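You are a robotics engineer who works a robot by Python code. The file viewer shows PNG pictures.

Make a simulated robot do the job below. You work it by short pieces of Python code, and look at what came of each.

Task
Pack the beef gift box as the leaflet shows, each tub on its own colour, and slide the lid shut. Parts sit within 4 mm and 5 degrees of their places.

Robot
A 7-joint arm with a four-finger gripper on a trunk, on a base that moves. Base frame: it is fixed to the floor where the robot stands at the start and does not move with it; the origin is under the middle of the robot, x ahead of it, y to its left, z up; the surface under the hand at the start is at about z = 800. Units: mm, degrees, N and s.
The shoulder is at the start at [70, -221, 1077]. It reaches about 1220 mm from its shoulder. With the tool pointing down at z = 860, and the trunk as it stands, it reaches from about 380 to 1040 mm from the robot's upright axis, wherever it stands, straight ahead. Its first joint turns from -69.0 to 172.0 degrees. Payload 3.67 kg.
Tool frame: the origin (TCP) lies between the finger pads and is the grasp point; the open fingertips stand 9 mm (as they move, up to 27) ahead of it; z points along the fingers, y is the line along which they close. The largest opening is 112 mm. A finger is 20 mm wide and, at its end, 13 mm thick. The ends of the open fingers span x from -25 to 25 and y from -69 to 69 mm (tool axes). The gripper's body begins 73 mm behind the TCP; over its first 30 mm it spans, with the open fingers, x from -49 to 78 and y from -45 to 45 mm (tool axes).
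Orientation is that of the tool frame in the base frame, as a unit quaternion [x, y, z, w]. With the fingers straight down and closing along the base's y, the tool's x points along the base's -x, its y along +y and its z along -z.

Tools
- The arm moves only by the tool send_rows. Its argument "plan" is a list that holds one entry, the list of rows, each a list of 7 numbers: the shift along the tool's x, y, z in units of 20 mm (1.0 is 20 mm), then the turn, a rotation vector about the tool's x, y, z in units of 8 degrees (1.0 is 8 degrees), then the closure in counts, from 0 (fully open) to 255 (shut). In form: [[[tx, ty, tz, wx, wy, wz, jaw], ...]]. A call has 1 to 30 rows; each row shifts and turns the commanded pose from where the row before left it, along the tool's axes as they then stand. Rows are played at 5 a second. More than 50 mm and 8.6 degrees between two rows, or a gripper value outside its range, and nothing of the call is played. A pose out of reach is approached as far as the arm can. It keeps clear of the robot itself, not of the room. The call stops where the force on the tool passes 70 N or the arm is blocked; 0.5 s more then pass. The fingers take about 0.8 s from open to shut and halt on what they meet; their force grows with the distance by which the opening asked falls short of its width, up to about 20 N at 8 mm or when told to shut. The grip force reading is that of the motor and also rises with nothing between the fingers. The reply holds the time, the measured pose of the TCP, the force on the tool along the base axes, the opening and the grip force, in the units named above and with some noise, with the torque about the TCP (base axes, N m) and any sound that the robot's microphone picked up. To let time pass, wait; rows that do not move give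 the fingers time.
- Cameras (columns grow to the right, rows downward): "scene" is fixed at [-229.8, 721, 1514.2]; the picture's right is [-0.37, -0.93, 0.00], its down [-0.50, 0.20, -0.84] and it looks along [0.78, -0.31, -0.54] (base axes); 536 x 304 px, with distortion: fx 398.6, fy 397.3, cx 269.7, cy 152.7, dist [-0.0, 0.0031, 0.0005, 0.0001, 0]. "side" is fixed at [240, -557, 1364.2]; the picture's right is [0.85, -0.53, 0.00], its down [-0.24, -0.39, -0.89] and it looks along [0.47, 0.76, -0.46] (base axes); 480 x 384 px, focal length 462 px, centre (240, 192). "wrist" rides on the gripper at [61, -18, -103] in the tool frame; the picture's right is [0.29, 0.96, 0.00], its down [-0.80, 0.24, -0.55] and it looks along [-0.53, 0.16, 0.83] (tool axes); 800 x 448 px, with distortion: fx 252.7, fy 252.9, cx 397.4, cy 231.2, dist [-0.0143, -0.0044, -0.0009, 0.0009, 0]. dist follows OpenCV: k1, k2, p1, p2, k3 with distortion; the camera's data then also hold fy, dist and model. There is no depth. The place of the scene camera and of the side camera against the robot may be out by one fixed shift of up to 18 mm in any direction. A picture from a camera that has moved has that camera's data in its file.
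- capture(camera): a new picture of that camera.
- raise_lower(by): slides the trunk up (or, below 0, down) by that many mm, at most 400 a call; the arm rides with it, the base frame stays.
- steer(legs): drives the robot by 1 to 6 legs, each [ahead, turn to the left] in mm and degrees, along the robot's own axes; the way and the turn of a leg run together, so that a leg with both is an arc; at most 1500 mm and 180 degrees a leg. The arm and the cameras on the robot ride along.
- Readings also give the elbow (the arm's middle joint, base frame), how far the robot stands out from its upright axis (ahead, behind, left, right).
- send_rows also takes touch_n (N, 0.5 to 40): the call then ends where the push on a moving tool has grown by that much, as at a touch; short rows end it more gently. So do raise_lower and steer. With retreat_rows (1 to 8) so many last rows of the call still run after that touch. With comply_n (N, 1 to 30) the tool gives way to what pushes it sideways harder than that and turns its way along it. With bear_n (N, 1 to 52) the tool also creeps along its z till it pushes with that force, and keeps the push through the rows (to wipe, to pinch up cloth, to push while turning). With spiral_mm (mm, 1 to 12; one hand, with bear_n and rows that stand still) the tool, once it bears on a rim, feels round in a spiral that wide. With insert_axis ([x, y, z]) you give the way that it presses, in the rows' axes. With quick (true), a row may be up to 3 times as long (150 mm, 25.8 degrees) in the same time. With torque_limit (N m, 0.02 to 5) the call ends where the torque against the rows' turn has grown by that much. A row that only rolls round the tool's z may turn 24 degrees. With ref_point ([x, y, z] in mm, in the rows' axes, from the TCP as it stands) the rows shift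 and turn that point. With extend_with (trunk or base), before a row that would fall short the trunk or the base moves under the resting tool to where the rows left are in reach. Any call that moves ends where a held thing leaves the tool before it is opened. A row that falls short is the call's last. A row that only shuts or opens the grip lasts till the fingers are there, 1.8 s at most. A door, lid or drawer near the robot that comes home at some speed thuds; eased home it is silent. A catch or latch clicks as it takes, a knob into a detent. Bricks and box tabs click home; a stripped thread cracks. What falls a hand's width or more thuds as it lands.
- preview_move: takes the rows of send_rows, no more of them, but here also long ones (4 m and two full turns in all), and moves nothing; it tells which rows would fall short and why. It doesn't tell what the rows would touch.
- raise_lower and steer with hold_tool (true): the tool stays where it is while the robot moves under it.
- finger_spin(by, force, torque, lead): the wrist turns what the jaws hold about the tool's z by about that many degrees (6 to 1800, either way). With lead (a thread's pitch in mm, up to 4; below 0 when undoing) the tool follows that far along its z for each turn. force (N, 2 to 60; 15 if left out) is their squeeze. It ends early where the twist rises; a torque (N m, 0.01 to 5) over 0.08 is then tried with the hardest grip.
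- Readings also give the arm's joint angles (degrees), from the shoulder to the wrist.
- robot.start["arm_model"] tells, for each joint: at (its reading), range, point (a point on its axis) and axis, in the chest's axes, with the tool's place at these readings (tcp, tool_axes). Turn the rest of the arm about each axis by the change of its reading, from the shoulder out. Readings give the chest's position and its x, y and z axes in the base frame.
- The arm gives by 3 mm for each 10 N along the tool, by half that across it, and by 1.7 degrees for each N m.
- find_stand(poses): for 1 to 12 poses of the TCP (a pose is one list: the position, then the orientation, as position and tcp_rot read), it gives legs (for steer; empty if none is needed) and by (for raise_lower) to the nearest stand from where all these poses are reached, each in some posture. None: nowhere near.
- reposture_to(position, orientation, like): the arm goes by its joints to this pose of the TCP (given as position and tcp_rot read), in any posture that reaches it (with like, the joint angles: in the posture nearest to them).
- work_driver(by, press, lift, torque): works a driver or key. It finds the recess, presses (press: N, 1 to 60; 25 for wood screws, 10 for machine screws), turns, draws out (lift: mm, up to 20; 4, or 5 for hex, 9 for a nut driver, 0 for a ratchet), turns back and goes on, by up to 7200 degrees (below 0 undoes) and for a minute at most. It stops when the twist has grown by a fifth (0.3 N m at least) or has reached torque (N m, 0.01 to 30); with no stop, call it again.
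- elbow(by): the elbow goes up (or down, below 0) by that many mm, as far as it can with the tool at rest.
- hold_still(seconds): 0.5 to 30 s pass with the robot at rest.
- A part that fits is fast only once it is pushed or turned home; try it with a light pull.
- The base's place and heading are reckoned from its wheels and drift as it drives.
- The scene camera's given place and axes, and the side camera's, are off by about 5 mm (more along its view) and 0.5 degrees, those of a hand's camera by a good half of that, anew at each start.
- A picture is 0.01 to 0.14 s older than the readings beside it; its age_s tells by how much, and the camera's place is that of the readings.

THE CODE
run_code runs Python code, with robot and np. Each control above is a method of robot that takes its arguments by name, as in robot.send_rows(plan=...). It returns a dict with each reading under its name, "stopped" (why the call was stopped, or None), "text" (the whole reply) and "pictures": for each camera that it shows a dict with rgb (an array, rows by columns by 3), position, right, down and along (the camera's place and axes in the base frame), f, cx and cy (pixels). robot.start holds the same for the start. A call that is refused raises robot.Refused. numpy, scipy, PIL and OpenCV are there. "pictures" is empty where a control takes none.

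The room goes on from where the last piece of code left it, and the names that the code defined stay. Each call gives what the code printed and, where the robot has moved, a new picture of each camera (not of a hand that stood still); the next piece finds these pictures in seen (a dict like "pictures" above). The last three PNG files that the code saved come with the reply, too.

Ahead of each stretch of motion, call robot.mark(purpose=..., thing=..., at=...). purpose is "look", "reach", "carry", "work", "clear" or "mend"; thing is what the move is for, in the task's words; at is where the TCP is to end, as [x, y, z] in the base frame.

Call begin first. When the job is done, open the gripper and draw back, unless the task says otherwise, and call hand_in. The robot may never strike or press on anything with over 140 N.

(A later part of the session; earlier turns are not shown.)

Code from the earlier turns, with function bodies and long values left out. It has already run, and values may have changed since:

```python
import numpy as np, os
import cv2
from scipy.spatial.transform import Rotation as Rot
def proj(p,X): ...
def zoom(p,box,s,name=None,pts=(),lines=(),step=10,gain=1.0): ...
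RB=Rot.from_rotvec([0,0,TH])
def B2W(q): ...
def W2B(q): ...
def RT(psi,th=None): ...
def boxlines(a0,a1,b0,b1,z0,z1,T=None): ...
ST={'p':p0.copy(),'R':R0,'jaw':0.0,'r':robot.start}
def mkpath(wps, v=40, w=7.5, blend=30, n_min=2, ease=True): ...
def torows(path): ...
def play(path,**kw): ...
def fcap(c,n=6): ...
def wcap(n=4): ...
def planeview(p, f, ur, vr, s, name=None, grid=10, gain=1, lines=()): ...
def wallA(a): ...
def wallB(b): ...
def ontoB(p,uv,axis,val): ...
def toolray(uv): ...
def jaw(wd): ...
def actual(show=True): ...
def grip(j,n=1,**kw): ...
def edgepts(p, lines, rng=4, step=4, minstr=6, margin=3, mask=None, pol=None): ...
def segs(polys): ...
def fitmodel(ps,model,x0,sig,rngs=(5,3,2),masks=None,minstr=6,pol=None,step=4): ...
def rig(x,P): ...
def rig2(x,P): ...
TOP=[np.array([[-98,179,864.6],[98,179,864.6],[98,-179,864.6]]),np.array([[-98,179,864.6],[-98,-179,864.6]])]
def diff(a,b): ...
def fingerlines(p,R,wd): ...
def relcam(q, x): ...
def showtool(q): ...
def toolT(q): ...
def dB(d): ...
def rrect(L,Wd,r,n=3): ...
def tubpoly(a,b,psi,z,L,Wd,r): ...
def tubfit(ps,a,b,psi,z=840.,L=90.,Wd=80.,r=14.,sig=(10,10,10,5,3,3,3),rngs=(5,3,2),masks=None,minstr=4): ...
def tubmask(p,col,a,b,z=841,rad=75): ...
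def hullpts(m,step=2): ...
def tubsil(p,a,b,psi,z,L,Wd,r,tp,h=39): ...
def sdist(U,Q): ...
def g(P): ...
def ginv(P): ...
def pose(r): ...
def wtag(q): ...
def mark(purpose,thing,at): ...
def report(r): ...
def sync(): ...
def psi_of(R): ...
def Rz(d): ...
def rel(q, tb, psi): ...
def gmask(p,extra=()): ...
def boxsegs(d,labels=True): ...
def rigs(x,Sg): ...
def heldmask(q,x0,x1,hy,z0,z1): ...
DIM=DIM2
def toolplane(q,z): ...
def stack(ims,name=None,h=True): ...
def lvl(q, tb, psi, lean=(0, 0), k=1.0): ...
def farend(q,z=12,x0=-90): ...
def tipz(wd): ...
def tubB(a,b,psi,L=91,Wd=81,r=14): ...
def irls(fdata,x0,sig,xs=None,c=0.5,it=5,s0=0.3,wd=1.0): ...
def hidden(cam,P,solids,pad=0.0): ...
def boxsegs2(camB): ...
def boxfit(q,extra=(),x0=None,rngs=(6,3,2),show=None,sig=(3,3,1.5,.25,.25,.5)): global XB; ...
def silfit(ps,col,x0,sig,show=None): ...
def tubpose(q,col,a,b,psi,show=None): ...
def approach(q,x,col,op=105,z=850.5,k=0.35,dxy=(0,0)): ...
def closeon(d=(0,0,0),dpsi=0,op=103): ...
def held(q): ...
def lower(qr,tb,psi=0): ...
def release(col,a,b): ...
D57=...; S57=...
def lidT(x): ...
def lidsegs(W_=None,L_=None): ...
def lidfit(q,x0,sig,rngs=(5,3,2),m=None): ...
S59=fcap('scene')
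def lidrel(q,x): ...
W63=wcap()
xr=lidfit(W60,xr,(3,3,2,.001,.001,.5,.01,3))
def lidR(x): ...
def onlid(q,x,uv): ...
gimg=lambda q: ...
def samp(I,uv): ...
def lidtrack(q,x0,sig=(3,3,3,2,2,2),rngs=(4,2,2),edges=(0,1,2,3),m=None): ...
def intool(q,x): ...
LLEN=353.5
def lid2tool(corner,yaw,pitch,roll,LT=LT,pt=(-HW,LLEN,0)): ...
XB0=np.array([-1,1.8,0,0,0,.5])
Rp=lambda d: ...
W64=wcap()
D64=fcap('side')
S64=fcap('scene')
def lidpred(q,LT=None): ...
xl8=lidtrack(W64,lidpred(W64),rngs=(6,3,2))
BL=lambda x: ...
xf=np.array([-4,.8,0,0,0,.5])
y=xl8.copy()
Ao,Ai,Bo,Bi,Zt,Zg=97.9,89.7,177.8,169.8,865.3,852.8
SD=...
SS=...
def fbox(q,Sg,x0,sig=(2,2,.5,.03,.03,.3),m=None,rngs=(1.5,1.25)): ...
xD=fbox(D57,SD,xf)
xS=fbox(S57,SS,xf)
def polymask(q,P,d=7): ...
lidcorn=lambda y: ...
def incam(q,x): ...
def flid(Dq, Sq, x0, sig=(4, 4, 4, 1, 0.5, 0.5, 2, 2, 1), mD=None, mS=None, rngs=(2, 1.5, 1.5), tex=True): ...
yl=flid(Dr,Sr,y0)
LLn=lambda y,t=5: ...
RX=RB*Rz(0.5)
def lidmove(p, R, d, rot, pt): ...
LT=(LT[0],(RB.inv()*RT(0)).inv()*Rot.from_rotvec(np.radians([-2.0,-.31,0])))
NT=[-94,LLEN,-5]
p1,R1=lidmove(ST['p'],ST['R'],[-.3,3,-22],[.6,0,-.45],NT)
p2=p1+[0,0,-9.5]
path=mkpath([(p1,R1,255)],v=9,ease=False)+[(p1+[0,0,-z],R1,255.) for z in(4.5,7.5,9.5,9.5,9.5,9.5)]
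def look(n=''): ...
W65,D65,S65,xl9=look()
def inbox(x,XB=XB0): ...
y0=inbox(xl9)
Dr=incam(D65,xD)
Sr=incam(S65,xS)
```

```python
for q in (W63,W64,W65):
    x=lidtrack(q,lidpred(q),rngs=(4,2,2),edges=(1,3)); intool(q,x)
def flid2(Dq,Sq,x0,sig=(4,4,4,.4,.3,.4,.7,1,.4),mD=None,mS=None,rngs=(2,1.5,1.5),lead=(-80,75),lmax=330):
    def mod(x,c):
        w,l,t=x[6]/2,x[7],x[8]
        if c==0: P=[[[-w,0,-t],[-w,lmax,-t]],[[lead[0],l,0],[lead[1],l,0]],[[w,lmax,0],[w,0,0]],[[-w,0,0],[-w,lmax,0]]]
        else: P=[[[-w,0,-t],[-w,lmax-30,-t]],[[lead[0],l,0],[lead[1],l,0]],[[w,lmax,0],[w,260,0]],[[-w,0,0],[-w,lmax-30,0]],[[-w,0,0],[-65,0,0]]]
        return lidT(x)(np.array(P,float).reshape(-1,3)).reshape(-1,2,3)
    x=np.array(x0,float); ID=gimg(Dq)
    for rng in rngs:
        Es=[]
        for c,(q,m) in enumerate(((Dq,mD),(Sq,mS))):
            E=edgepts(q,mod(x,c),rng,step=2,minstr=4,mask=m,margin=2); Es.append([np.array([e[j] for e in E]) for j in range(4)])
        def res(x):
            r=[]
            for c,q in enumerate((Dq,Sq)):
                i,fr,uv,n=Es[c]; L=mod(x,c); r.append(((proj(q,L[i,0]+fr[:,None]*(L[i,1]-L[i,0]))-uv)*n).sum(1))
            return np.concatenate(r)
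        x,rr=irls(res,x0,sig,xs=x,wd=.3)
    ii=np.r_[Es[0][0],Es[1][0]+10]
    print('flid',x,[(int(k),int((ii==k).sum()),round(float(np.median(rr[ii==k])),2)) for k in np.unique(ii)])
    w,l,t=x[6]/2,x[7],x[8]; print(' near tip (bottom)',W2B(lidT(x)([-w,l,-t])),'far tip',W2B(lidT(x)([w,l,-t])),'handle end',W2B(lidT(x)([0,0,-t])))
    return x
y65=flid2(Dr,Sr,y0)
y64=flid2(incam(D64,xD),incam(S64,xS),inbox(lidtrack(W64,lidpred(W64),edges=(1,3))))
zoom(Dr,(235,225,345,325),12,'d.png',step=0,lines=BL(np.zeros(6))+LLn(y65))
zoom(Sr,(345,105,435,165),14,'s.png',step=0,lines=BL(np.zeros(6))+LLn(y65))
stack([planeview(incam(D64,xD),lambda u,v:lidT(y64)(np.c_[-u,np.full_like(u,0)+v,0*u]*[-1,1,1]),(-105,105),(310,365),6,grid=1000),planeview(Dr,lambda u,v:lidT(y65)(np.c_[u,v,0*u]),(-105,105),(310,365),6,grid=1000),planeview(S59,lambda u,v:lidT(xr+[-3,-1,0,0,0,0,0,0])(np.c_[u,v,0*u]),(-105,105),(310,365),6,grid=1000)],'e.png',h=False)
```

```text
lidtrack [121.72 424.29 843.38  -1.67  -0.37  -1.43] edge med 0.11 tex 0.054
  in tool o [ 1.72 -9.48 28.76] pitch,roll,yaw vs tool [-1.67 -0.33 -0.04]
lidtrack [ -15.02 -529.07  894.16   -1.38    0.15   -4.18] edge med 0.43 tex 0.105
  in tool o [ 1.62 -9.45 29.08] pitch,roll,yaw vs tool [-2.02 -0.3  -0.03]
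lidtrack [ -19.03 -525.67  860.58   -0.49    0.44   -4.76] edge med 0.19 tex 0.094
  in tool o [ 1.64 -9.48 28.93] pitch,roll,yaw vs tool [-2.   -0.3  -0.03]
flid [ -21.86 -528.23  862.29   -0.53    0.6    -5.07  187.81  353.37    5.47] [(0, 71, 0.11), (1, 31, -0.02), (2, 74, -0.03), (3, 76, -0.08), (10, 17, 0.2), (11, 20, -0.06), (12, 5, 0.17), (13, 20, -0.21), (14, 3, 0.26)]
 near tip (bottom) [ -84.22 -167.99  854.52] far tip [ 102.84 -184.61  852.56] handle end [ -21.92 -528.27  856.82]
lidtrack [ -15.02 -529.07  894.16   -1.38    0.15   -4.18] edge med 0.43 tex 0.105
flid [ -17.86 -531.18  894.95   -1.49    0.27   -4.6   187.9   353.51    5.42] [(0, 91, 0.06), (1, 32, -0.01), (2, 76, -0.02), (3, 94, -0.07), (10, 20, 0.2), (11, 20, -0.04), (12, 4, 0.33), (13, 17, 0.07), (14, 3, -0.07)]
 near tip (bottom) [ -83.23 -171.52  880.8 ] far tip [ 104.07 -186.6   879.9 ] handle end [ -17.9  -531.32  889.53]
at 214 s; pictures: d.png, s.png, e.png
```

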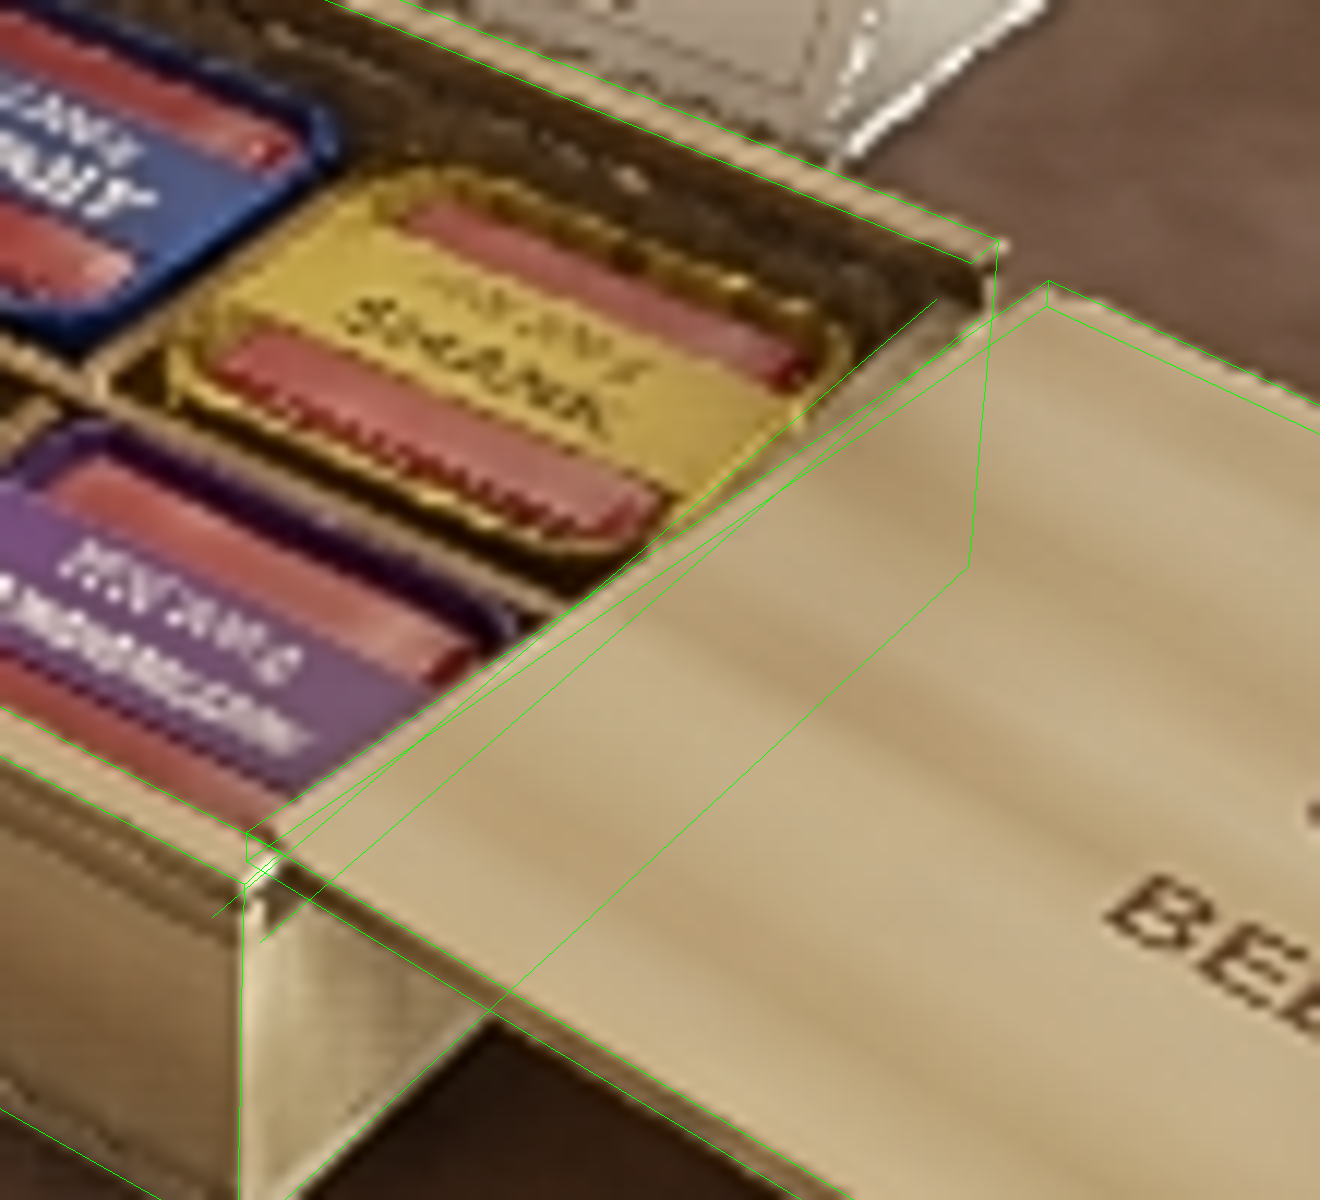

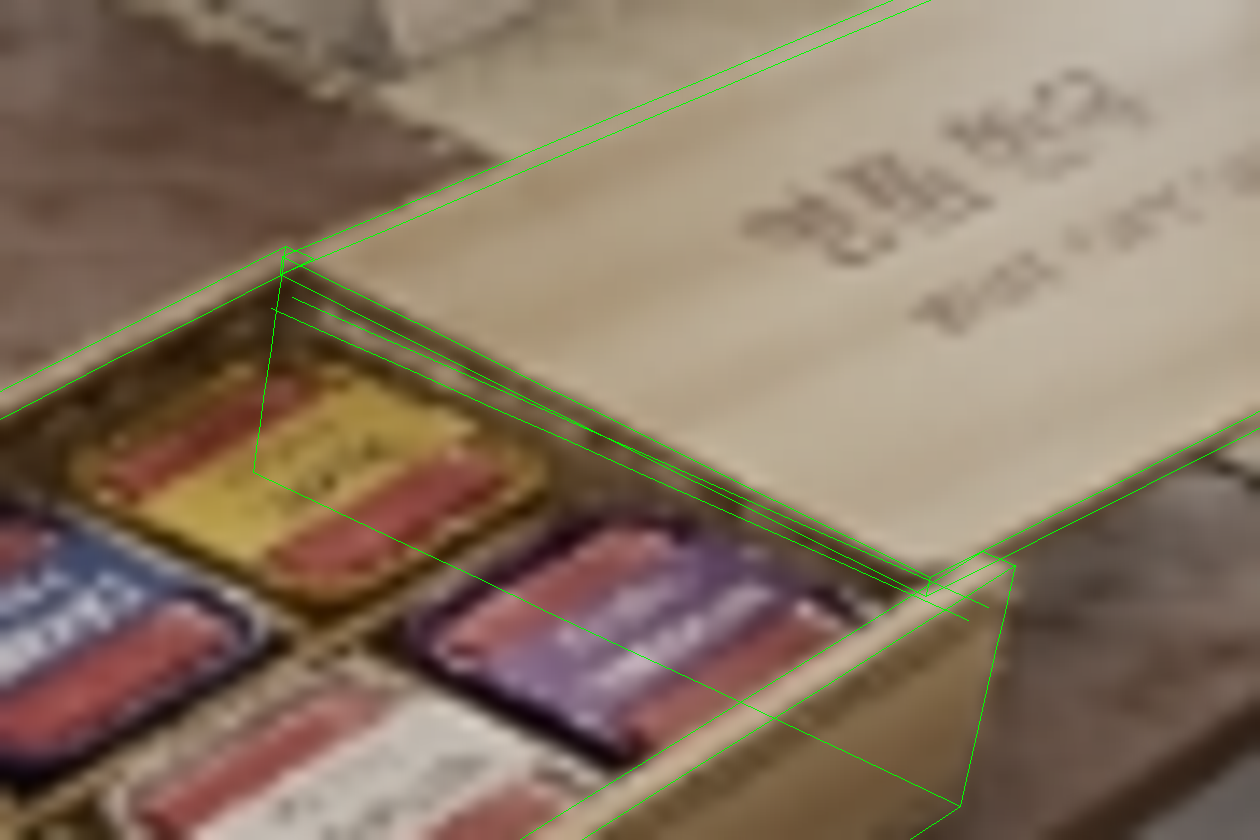

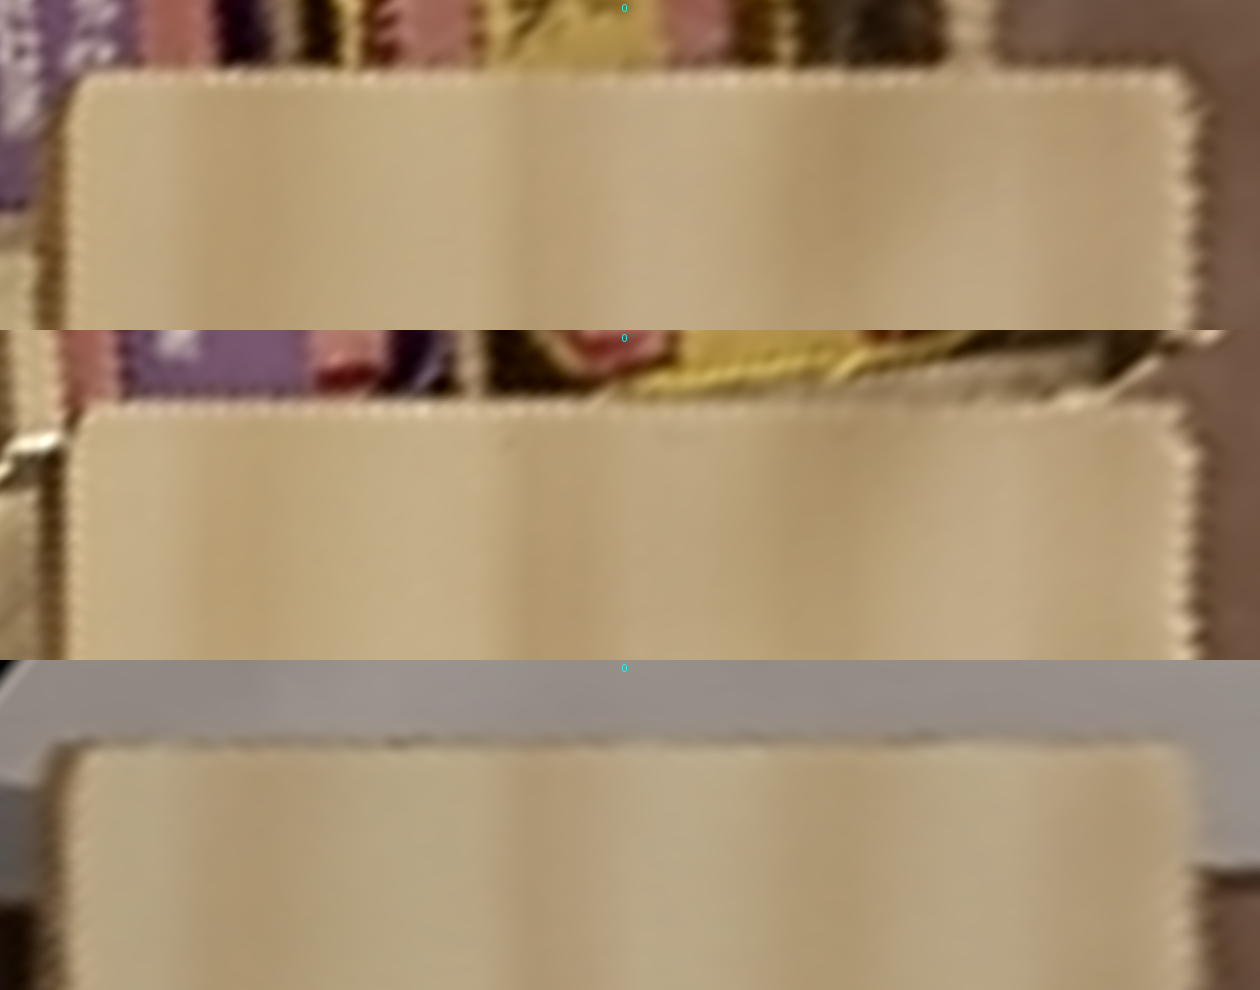

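```python
TC=[0,LLEN,-5]
pa,Ra=lidmove(ST['p'],ST['R'],[0,0.3,-3.0],[0,-.4,0],TC)
pb,Rb=lidmove(pa,Ra,[-9,0.5,0],[0,0,0],TC)
mark('work','lid',pb)
path=mkpath([(pa,Ra,255),(pb,Rb,255)],v=2.5,blend=.8,ease=False); path+=[path[-1]]*3
r=play(path,touch_n=4)
def look2():
    q=wcap(); Dq=fcap('side'); Sq=fcap('scene'); actual()
    x=lidtrack(q,lidpred(q),rngs=(6,3,2),edges=(1,3)); intool(q,x); y0=inbox(x); print('kin',y0[:6],'near tip',W2B(lidT(y0)(NT)))
    return q,Dq,Sq,y0
W66,D66,S66,y0=look2()
Dr=incam(D66,xD); Sr=incam(S66,xS); y66=flid2(Dr,Sr,y0,lead=(-70,75),lmax=320)
zoom(Dr,(235,225,345,325),12,'d.png',step=0)
zoom(Sr,(345,105,435,165),14,'s.png',step=0)
zoom(W66,(640,280,800,380),8,'w.png',step=0)
```

```text
t 216.1 B [ -27.97 -517.73  886.  ] err [ 1.34 -2.71  2.4 ] rot [-0.18  0.1   0.06] F [-0.3  -0.53 -1.9 ] T [-0.15  0.   -0.18] w 14.2 ff 19.9 stop None meanF [ 0.57 -0.4  -1.03]
    joint angles: [156.5, 31.2, -81.6, 112.3, 32.6, -39.5, -66.7]
ACT B [ -27.07 -518.24  886.74] psi -4.90 z lean(a,b) deg [0.09 1.38] vs cmd [ 2.24 -3.22  3.13] [-0.22 -0.02  0.03]
lidtrack [ -29.98 -527.24  859.03   -0.39   -0.33   -5.07] edge med 0.95 tex 0.156
  in tool o [ 2.12 -9.88 27.48] pitch,roll,yaw vs tool [-1.78 -0.36 -0.17]
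kin [ -33.6  -528.76  859.03   -0.39   -0.33   -5.57] near tip [ -92.81 -167.86  851.06]
flid [ -33.61 -528.57  859.64   -0.11   -0.02   -5.5   187.55  353.42    5.46] [(0, 64, 0.11), (1, 30, -0.01), (2, 72, -0.05), (3, 67, -0.11), (10, 12, 0.22), (11, 19, -0.09), (12, 4, 0.11), (13, 21, -0.4), (14, 3, 0.41)]
 near tip (bottom) [ -93.1  -167.81  853.46] far tip [  93.59 -185.77  853.52] handle end [ -33.61 -528.58  854.18]
at 216 s; pictures: scene, wrist, side, d.png, s.png, w.png
```

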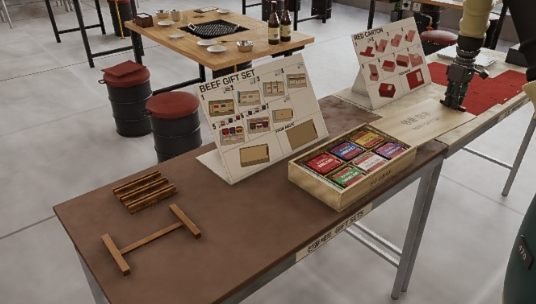

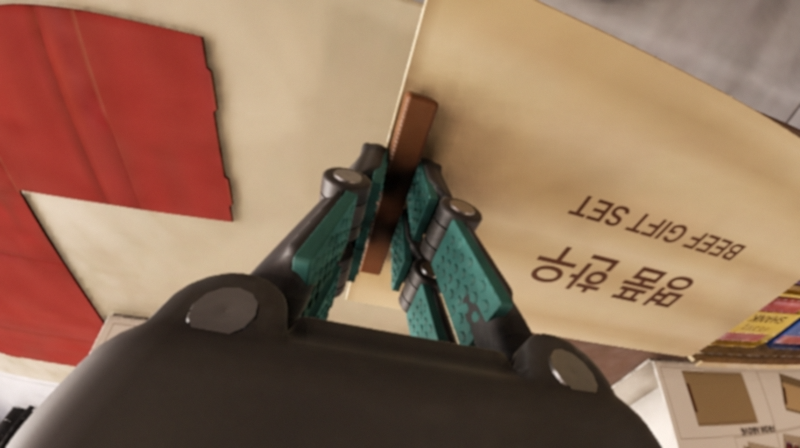

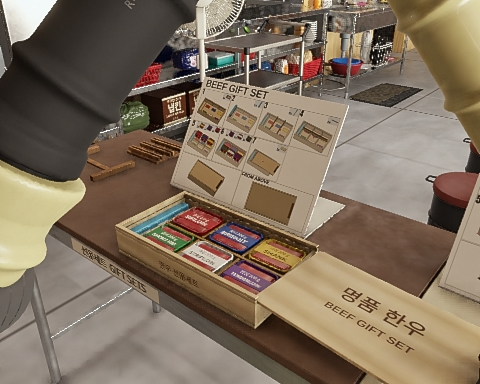

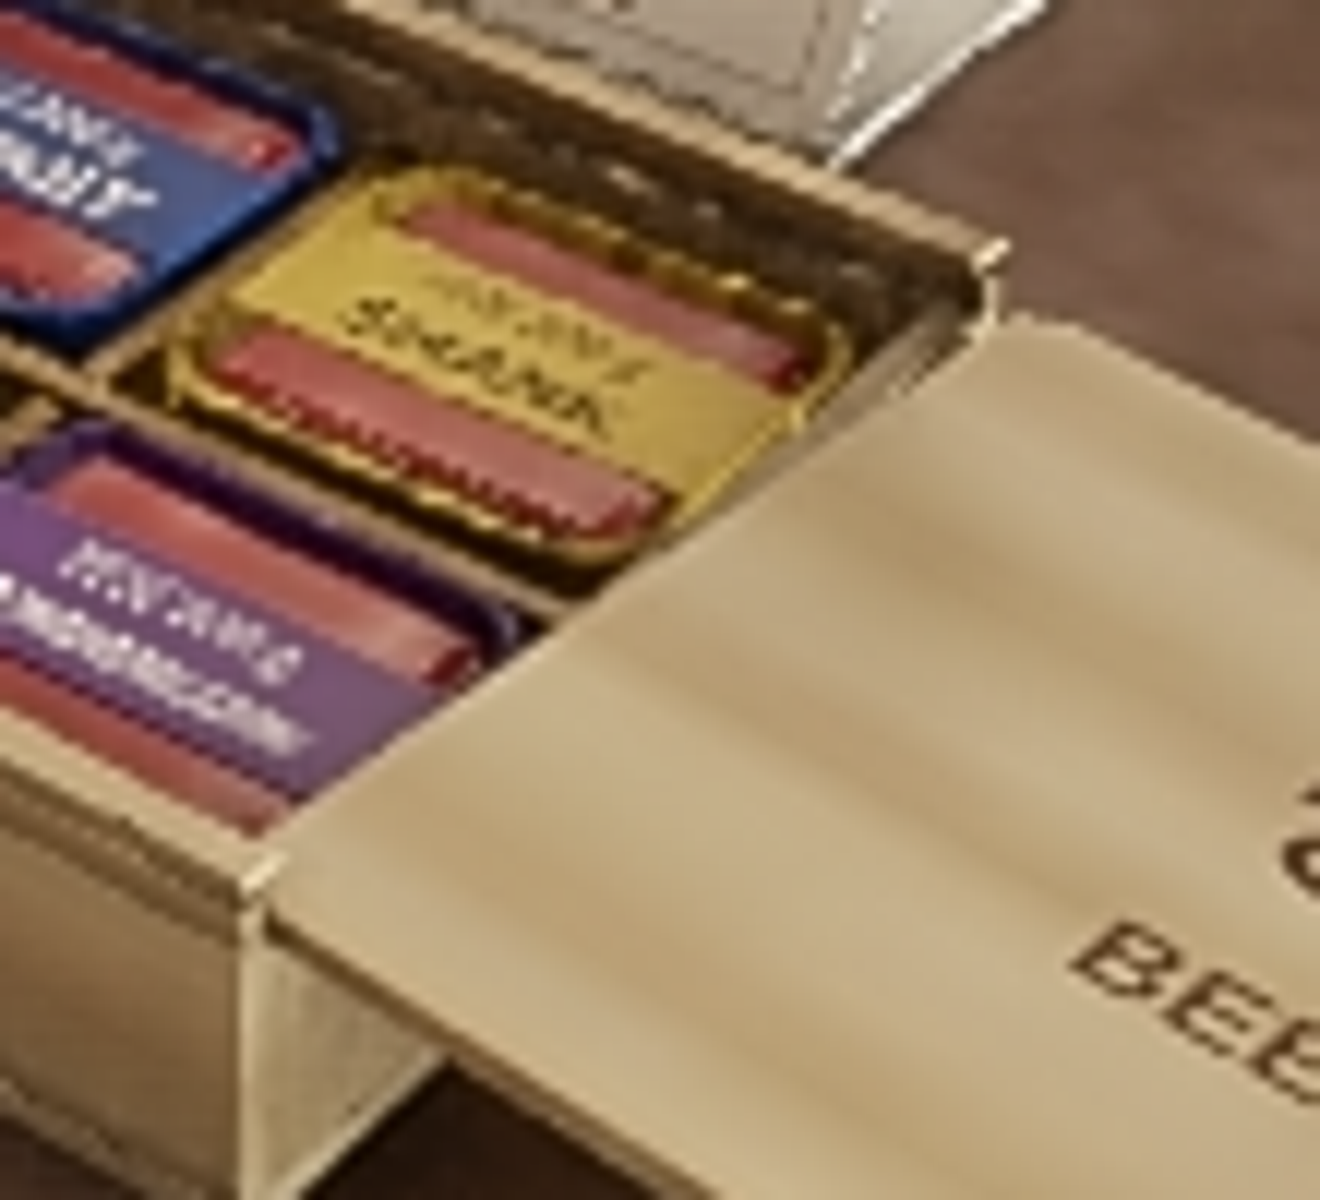

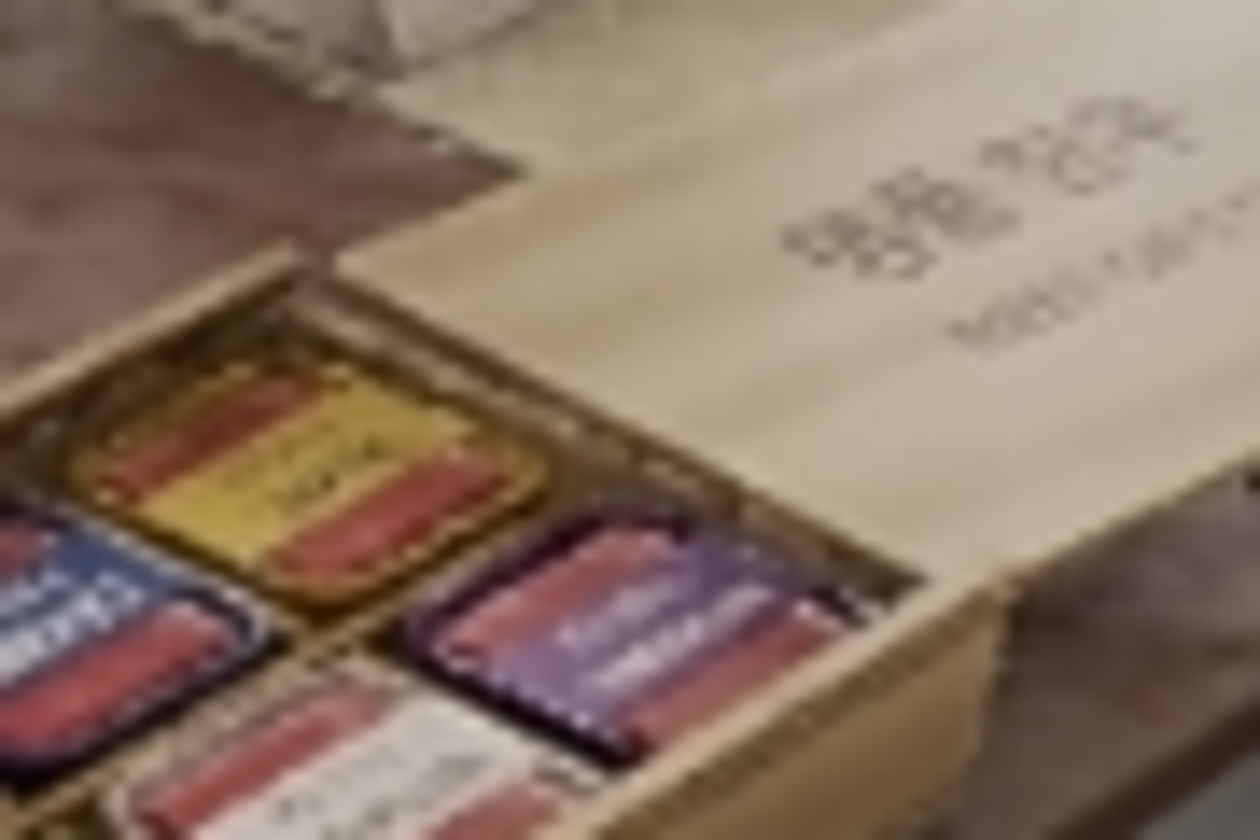

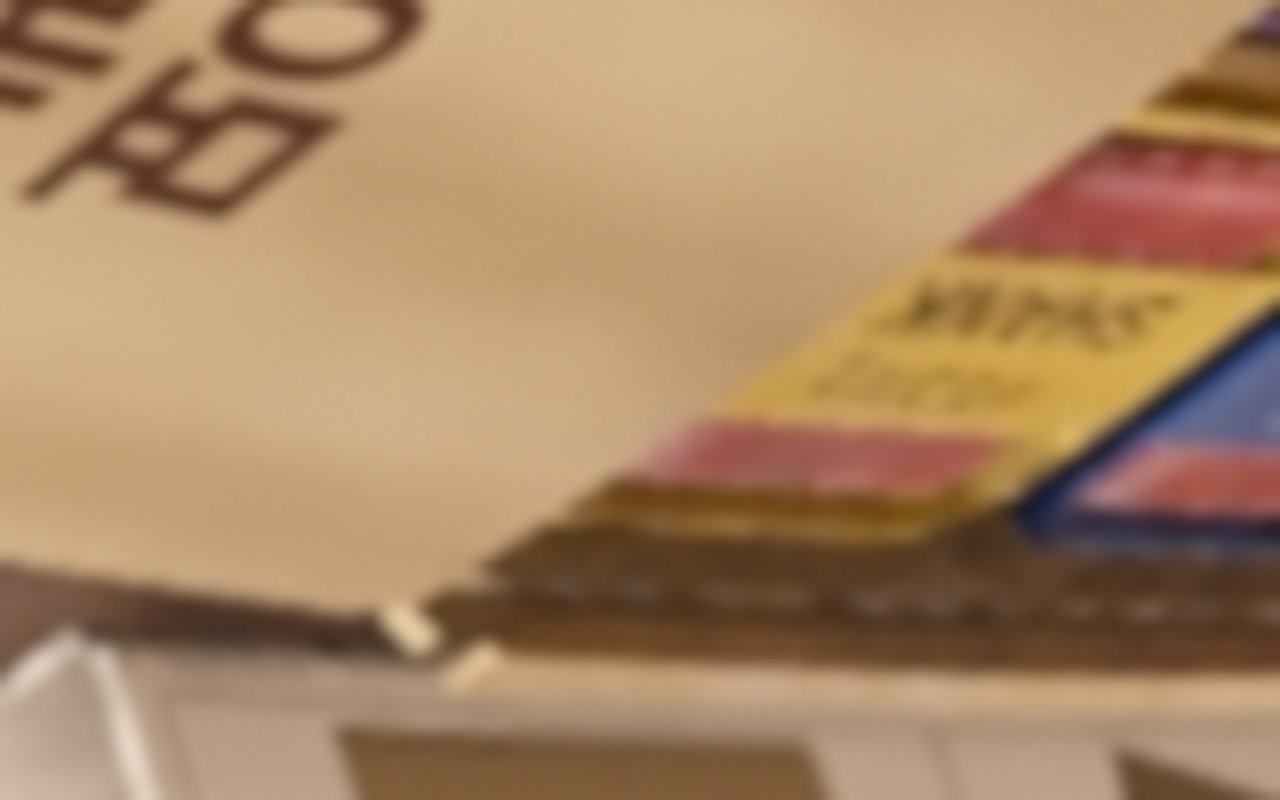

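```python
CP=[-94,LLEN-10,-5]
path=[]
for k,f in enumerate([.06,.17,.3,.44,.58,.72,.85,.95,1,1,1]):
    adv=[0,0,0,.3,1,2,4,7,11,15,18][k]
    p,R=lidmove(ST['p'],ST['R'],[2.7*f,adv,-.2*f],[-.15*f,.12*min(1,3*f),5.1*f],CP); path.append((p,R,255.))
path+=[path[-1]]*2
print(W2B(path[-1][0]),psi_of(path[-1][1]))
mark('work','lid',path[-1][0])
r=play(path,touch_n=4)
W67,D67,S67,y0=look2()
Dr=incam(D67,xD); Sr=incam(S67,xS); y67=flid2(Dr,Sr,y0,lead=(-70,75),lmax=300)
zoom(Dr,(225,225,345,325),11,'d.png',step=0)
zoom(Sr,(345,105,435,165),14,'s.png',step=0)
zoom(W67,(640,280,800,380),8,'w.png',step=0)
```

```text
[   3.42 -489.62  884.13] 0.17507269899356315
t 218.9 B [   5.93 -491.8   885.  ] err [ 2.51 -2.18  0.87] rot [-0.35  0.08  0.41] F [-0.66 -0.61 -0.6 ] T [-0.08 -0.04  0.34] w 14.2 ff 19.8 stop None meanF [-1.44 -0.32 -1.07]
    joint angles: [154.7, 30.3, -77.1, 111.1, 30.8, -39.4, -66.4]
ACT B [   7.39 -491.99  885.76] psi 0.52 z lean(a,b) deg [-0.21  1.13] vs cmd [ 3.98 -2.36  1.63] [-0.32  0.02  0.34]
lidtrack [   5.61 -500.96  856.82    0.15   -0.12    0.64] edge med 0.22 tex 0.083
  in tool o [ 1.76 -9.53 28.76] pitch,roll,yaw vs tool [-0.98 -0.32  0.12]
kin [   2.22 -502.8   856.82    0.15   -0.12    0.14] near tip [ -92.63 -149.52  852.53]
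flid [   3.18 -502.94  857.28    0.15    0.07    0.26  187.76  353.49    5.45] [(0, 75, 0.1), (1, 29, -0.0), (2, 78, -0.02), (3, 78, -0.06), (10, 6, -0.35), (11, 20, -0.06), (12, 2, 0.23), (13, 20, -0.46)]
 near tip (bottom) [ -92.32 -149.87  852.86] far tip [  95.44 -149.01  852.63] handle end [   3.18 -502.93  851.83]
at 219 s; pictures: scene, wrist, side, d.png, s.png, w.png
```

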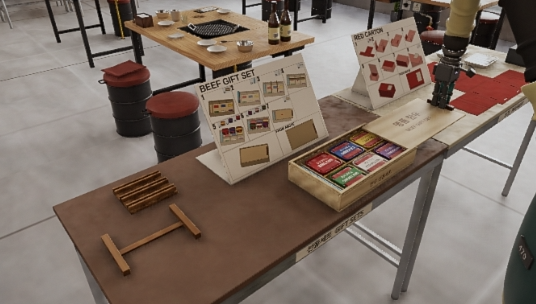

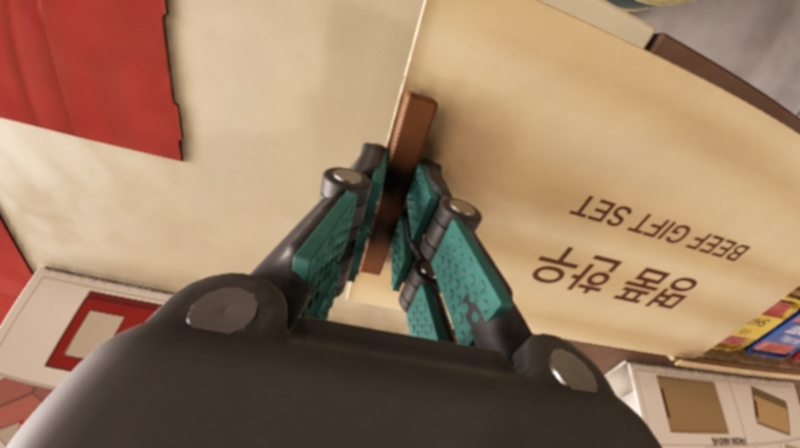

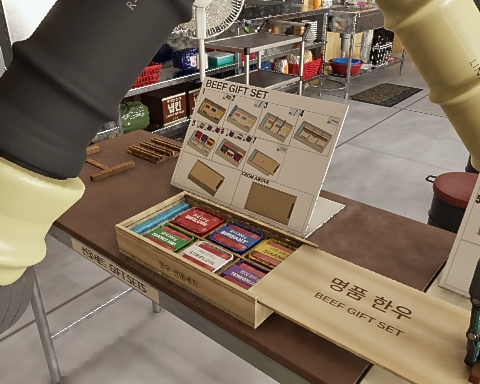

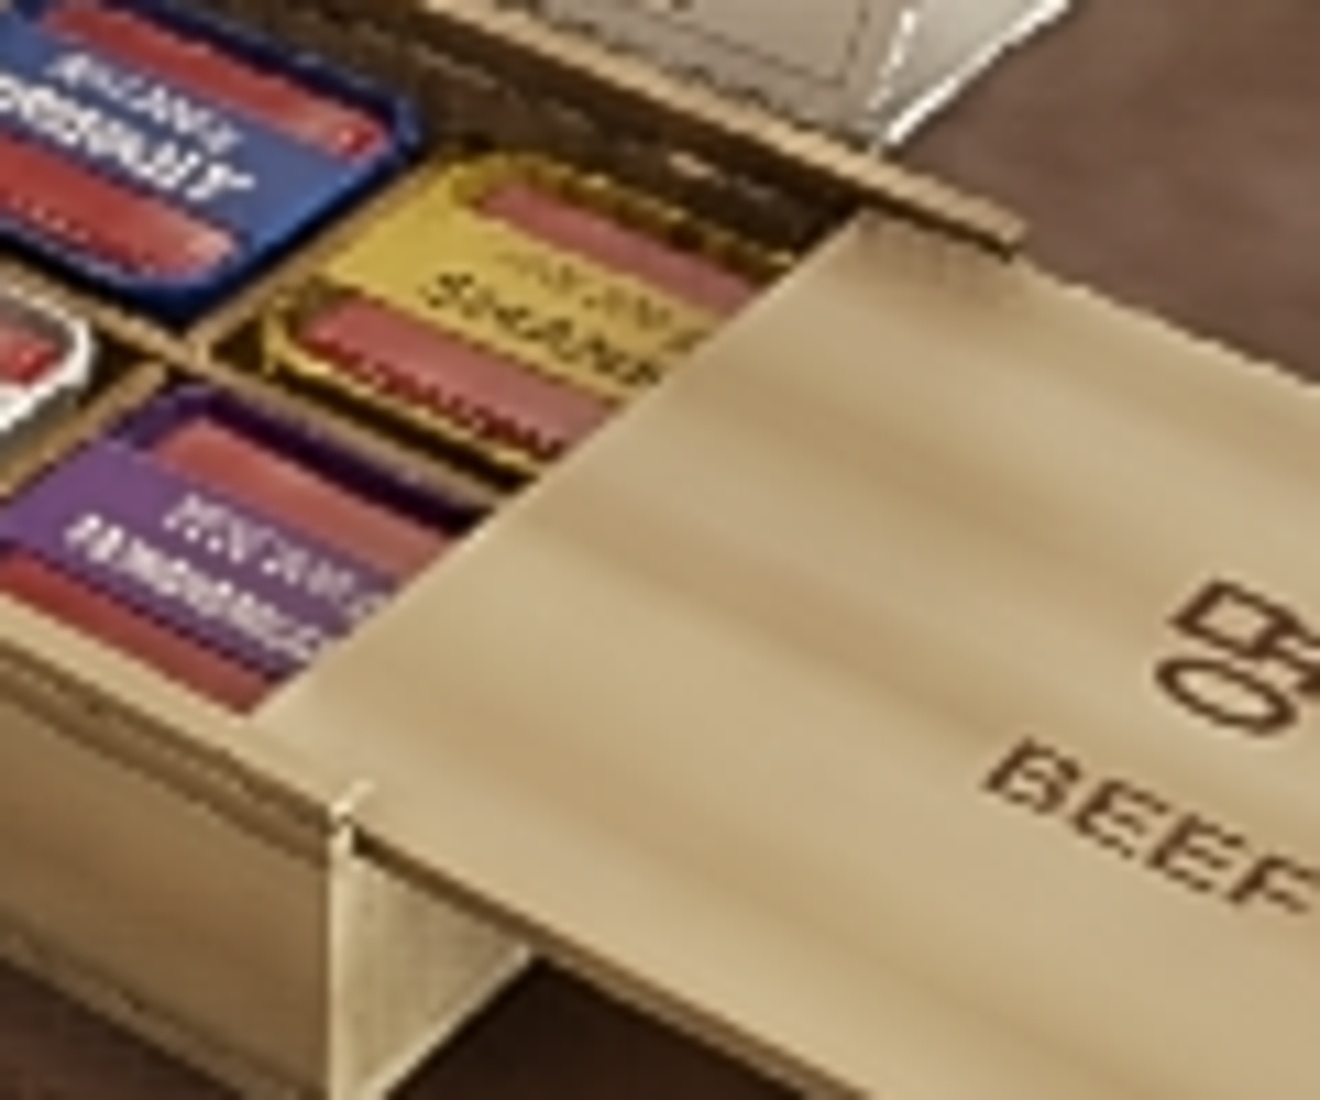

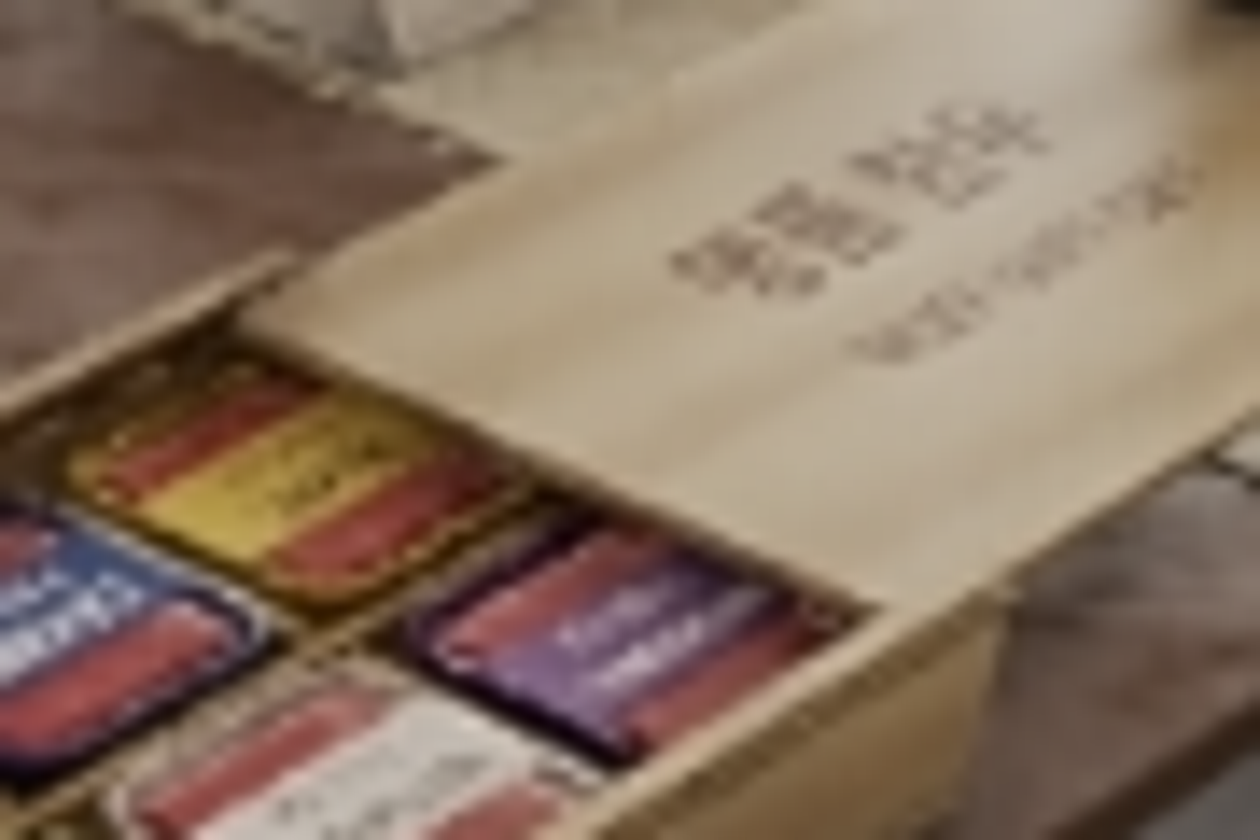

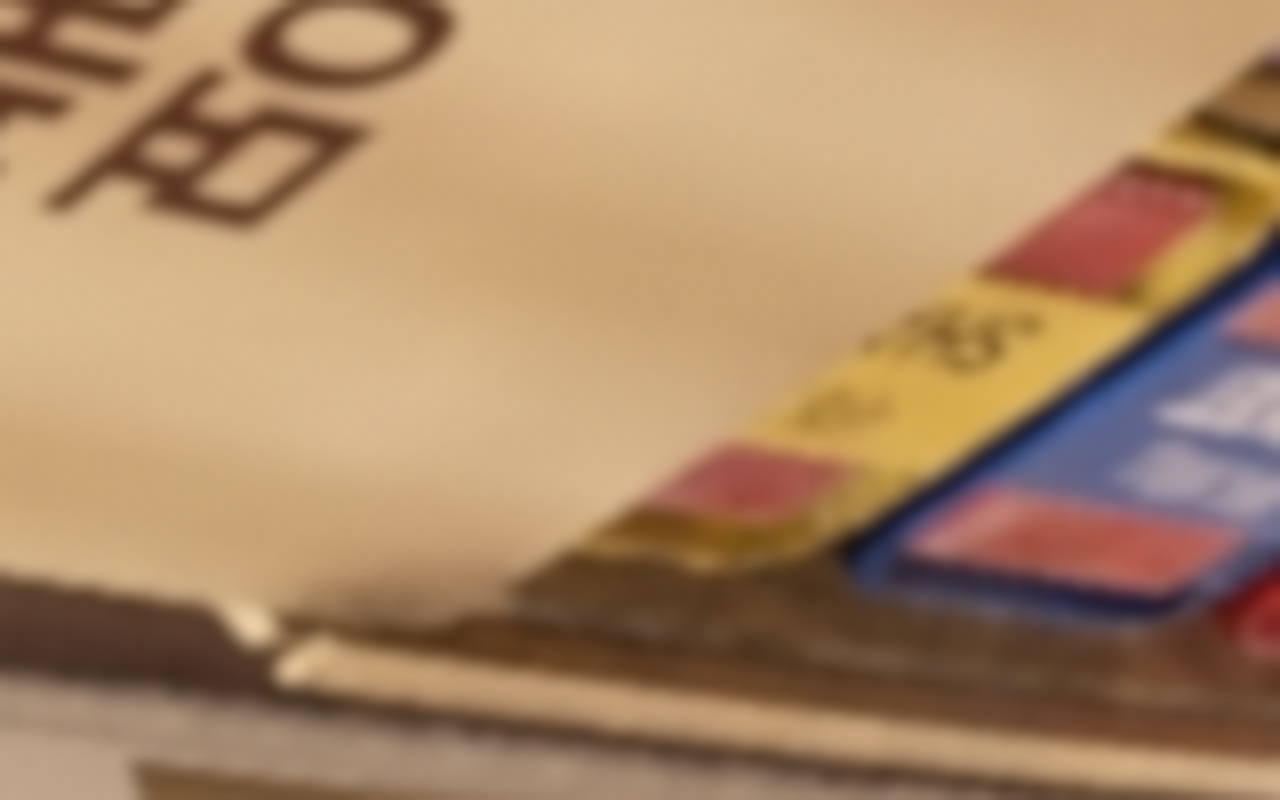

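```python
HC=[0,9.5,0]
def slide(dist,n,da=0,dz=0,rot=(0,0,0),rot2=(0,0,0),k=3,j=None):
    path=[]; w_=np.ones(n); w_[0]=.5; w_[-1]=.6; s=np.cumsum(w_)/w_.sum()
    for i in range(n):
        f=min(1,(i+1)/k); p,R=lidmove(ST['p'],ST['R'],[da*f,dist*s[i],dz*f],np.array(rot)*f+np.array(rot2)*s[i],HC); path.append((p,R,ST['jaw'] if j is None else j))
    return path
path=slide(170,18,-2.0,1.3,(0,-.05,.35),(-.7,0,0)); path+=[path[-1]]*3
print(robot.preview_move(plan=[torows(path)])['text'])
mark('work','lid',path[-1][0])
r=play(path,touch_n=4)
W68=wcap(); D68=fcap('side'); S68=fcap('scene'); actual()
x=lidtrack(W68,lidpred(W68)+[0,0,0,1.3,0,0,0,0],rngs=(4,2,2),edges=(1,),m=gmask(W68)|(np.arange(800)[None,:]>620)); intool(W68,x); print(inbox(x))
xx=fbox(D68,SD[[0,1,2,7,9]],xD)
zoom(D68,(100,170,480,384),4,'d.png',step=0,lines=BL(xD))
```

```text
every row is in reach
t 226.5 B [   2.67 -321.01  886.4 ] err [ 2.76 -1.73  0.97] rot [ 0.24  0.16 -0.05] F [ 0.51 -0.62 -0.6 ] T [-0.01 -0.01 -0.09] w 14.1 ff 20.1 stop None meanF [ 0.2   0.04 -0.71]
    joint angles: [151.1, 17.4, -64.7, 124.7, 37.3, -33.8, -60.1]
ACT B [   3.19 -320.74  888.02] psi 0.52 z lean(a,b) deg [-0.19  0.93] vs cmd [ 3.29 -1.46  2.58] [ 0.19  0.05 -0.  ]
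lidtrack [   1.74 -329.11  857.47    0.13   -0.13    0.48] edge med 0.83 tex 0.128
  in tool o [ 1.44 -8.86 30.41] pitch,roll,yaw vs tool [-0.8  -0.31 -0.04]
[  -0.15 -330.92  857.47    0.13   -0.13   -0.02  188.    353.5     5.  ]
fbox [-4.37  0.25  0.23  0.   -0.    0.45] [(np.int64(0), 78, 0.01), (np.int64(1), 37, -0.01), (np.int64(2), 71, -0.01), (np.int64(3), 9, 0.05), (np.int64(4), 11, 0.04)]
at 227 s; pictures: scene, wrist, side, d.png
```

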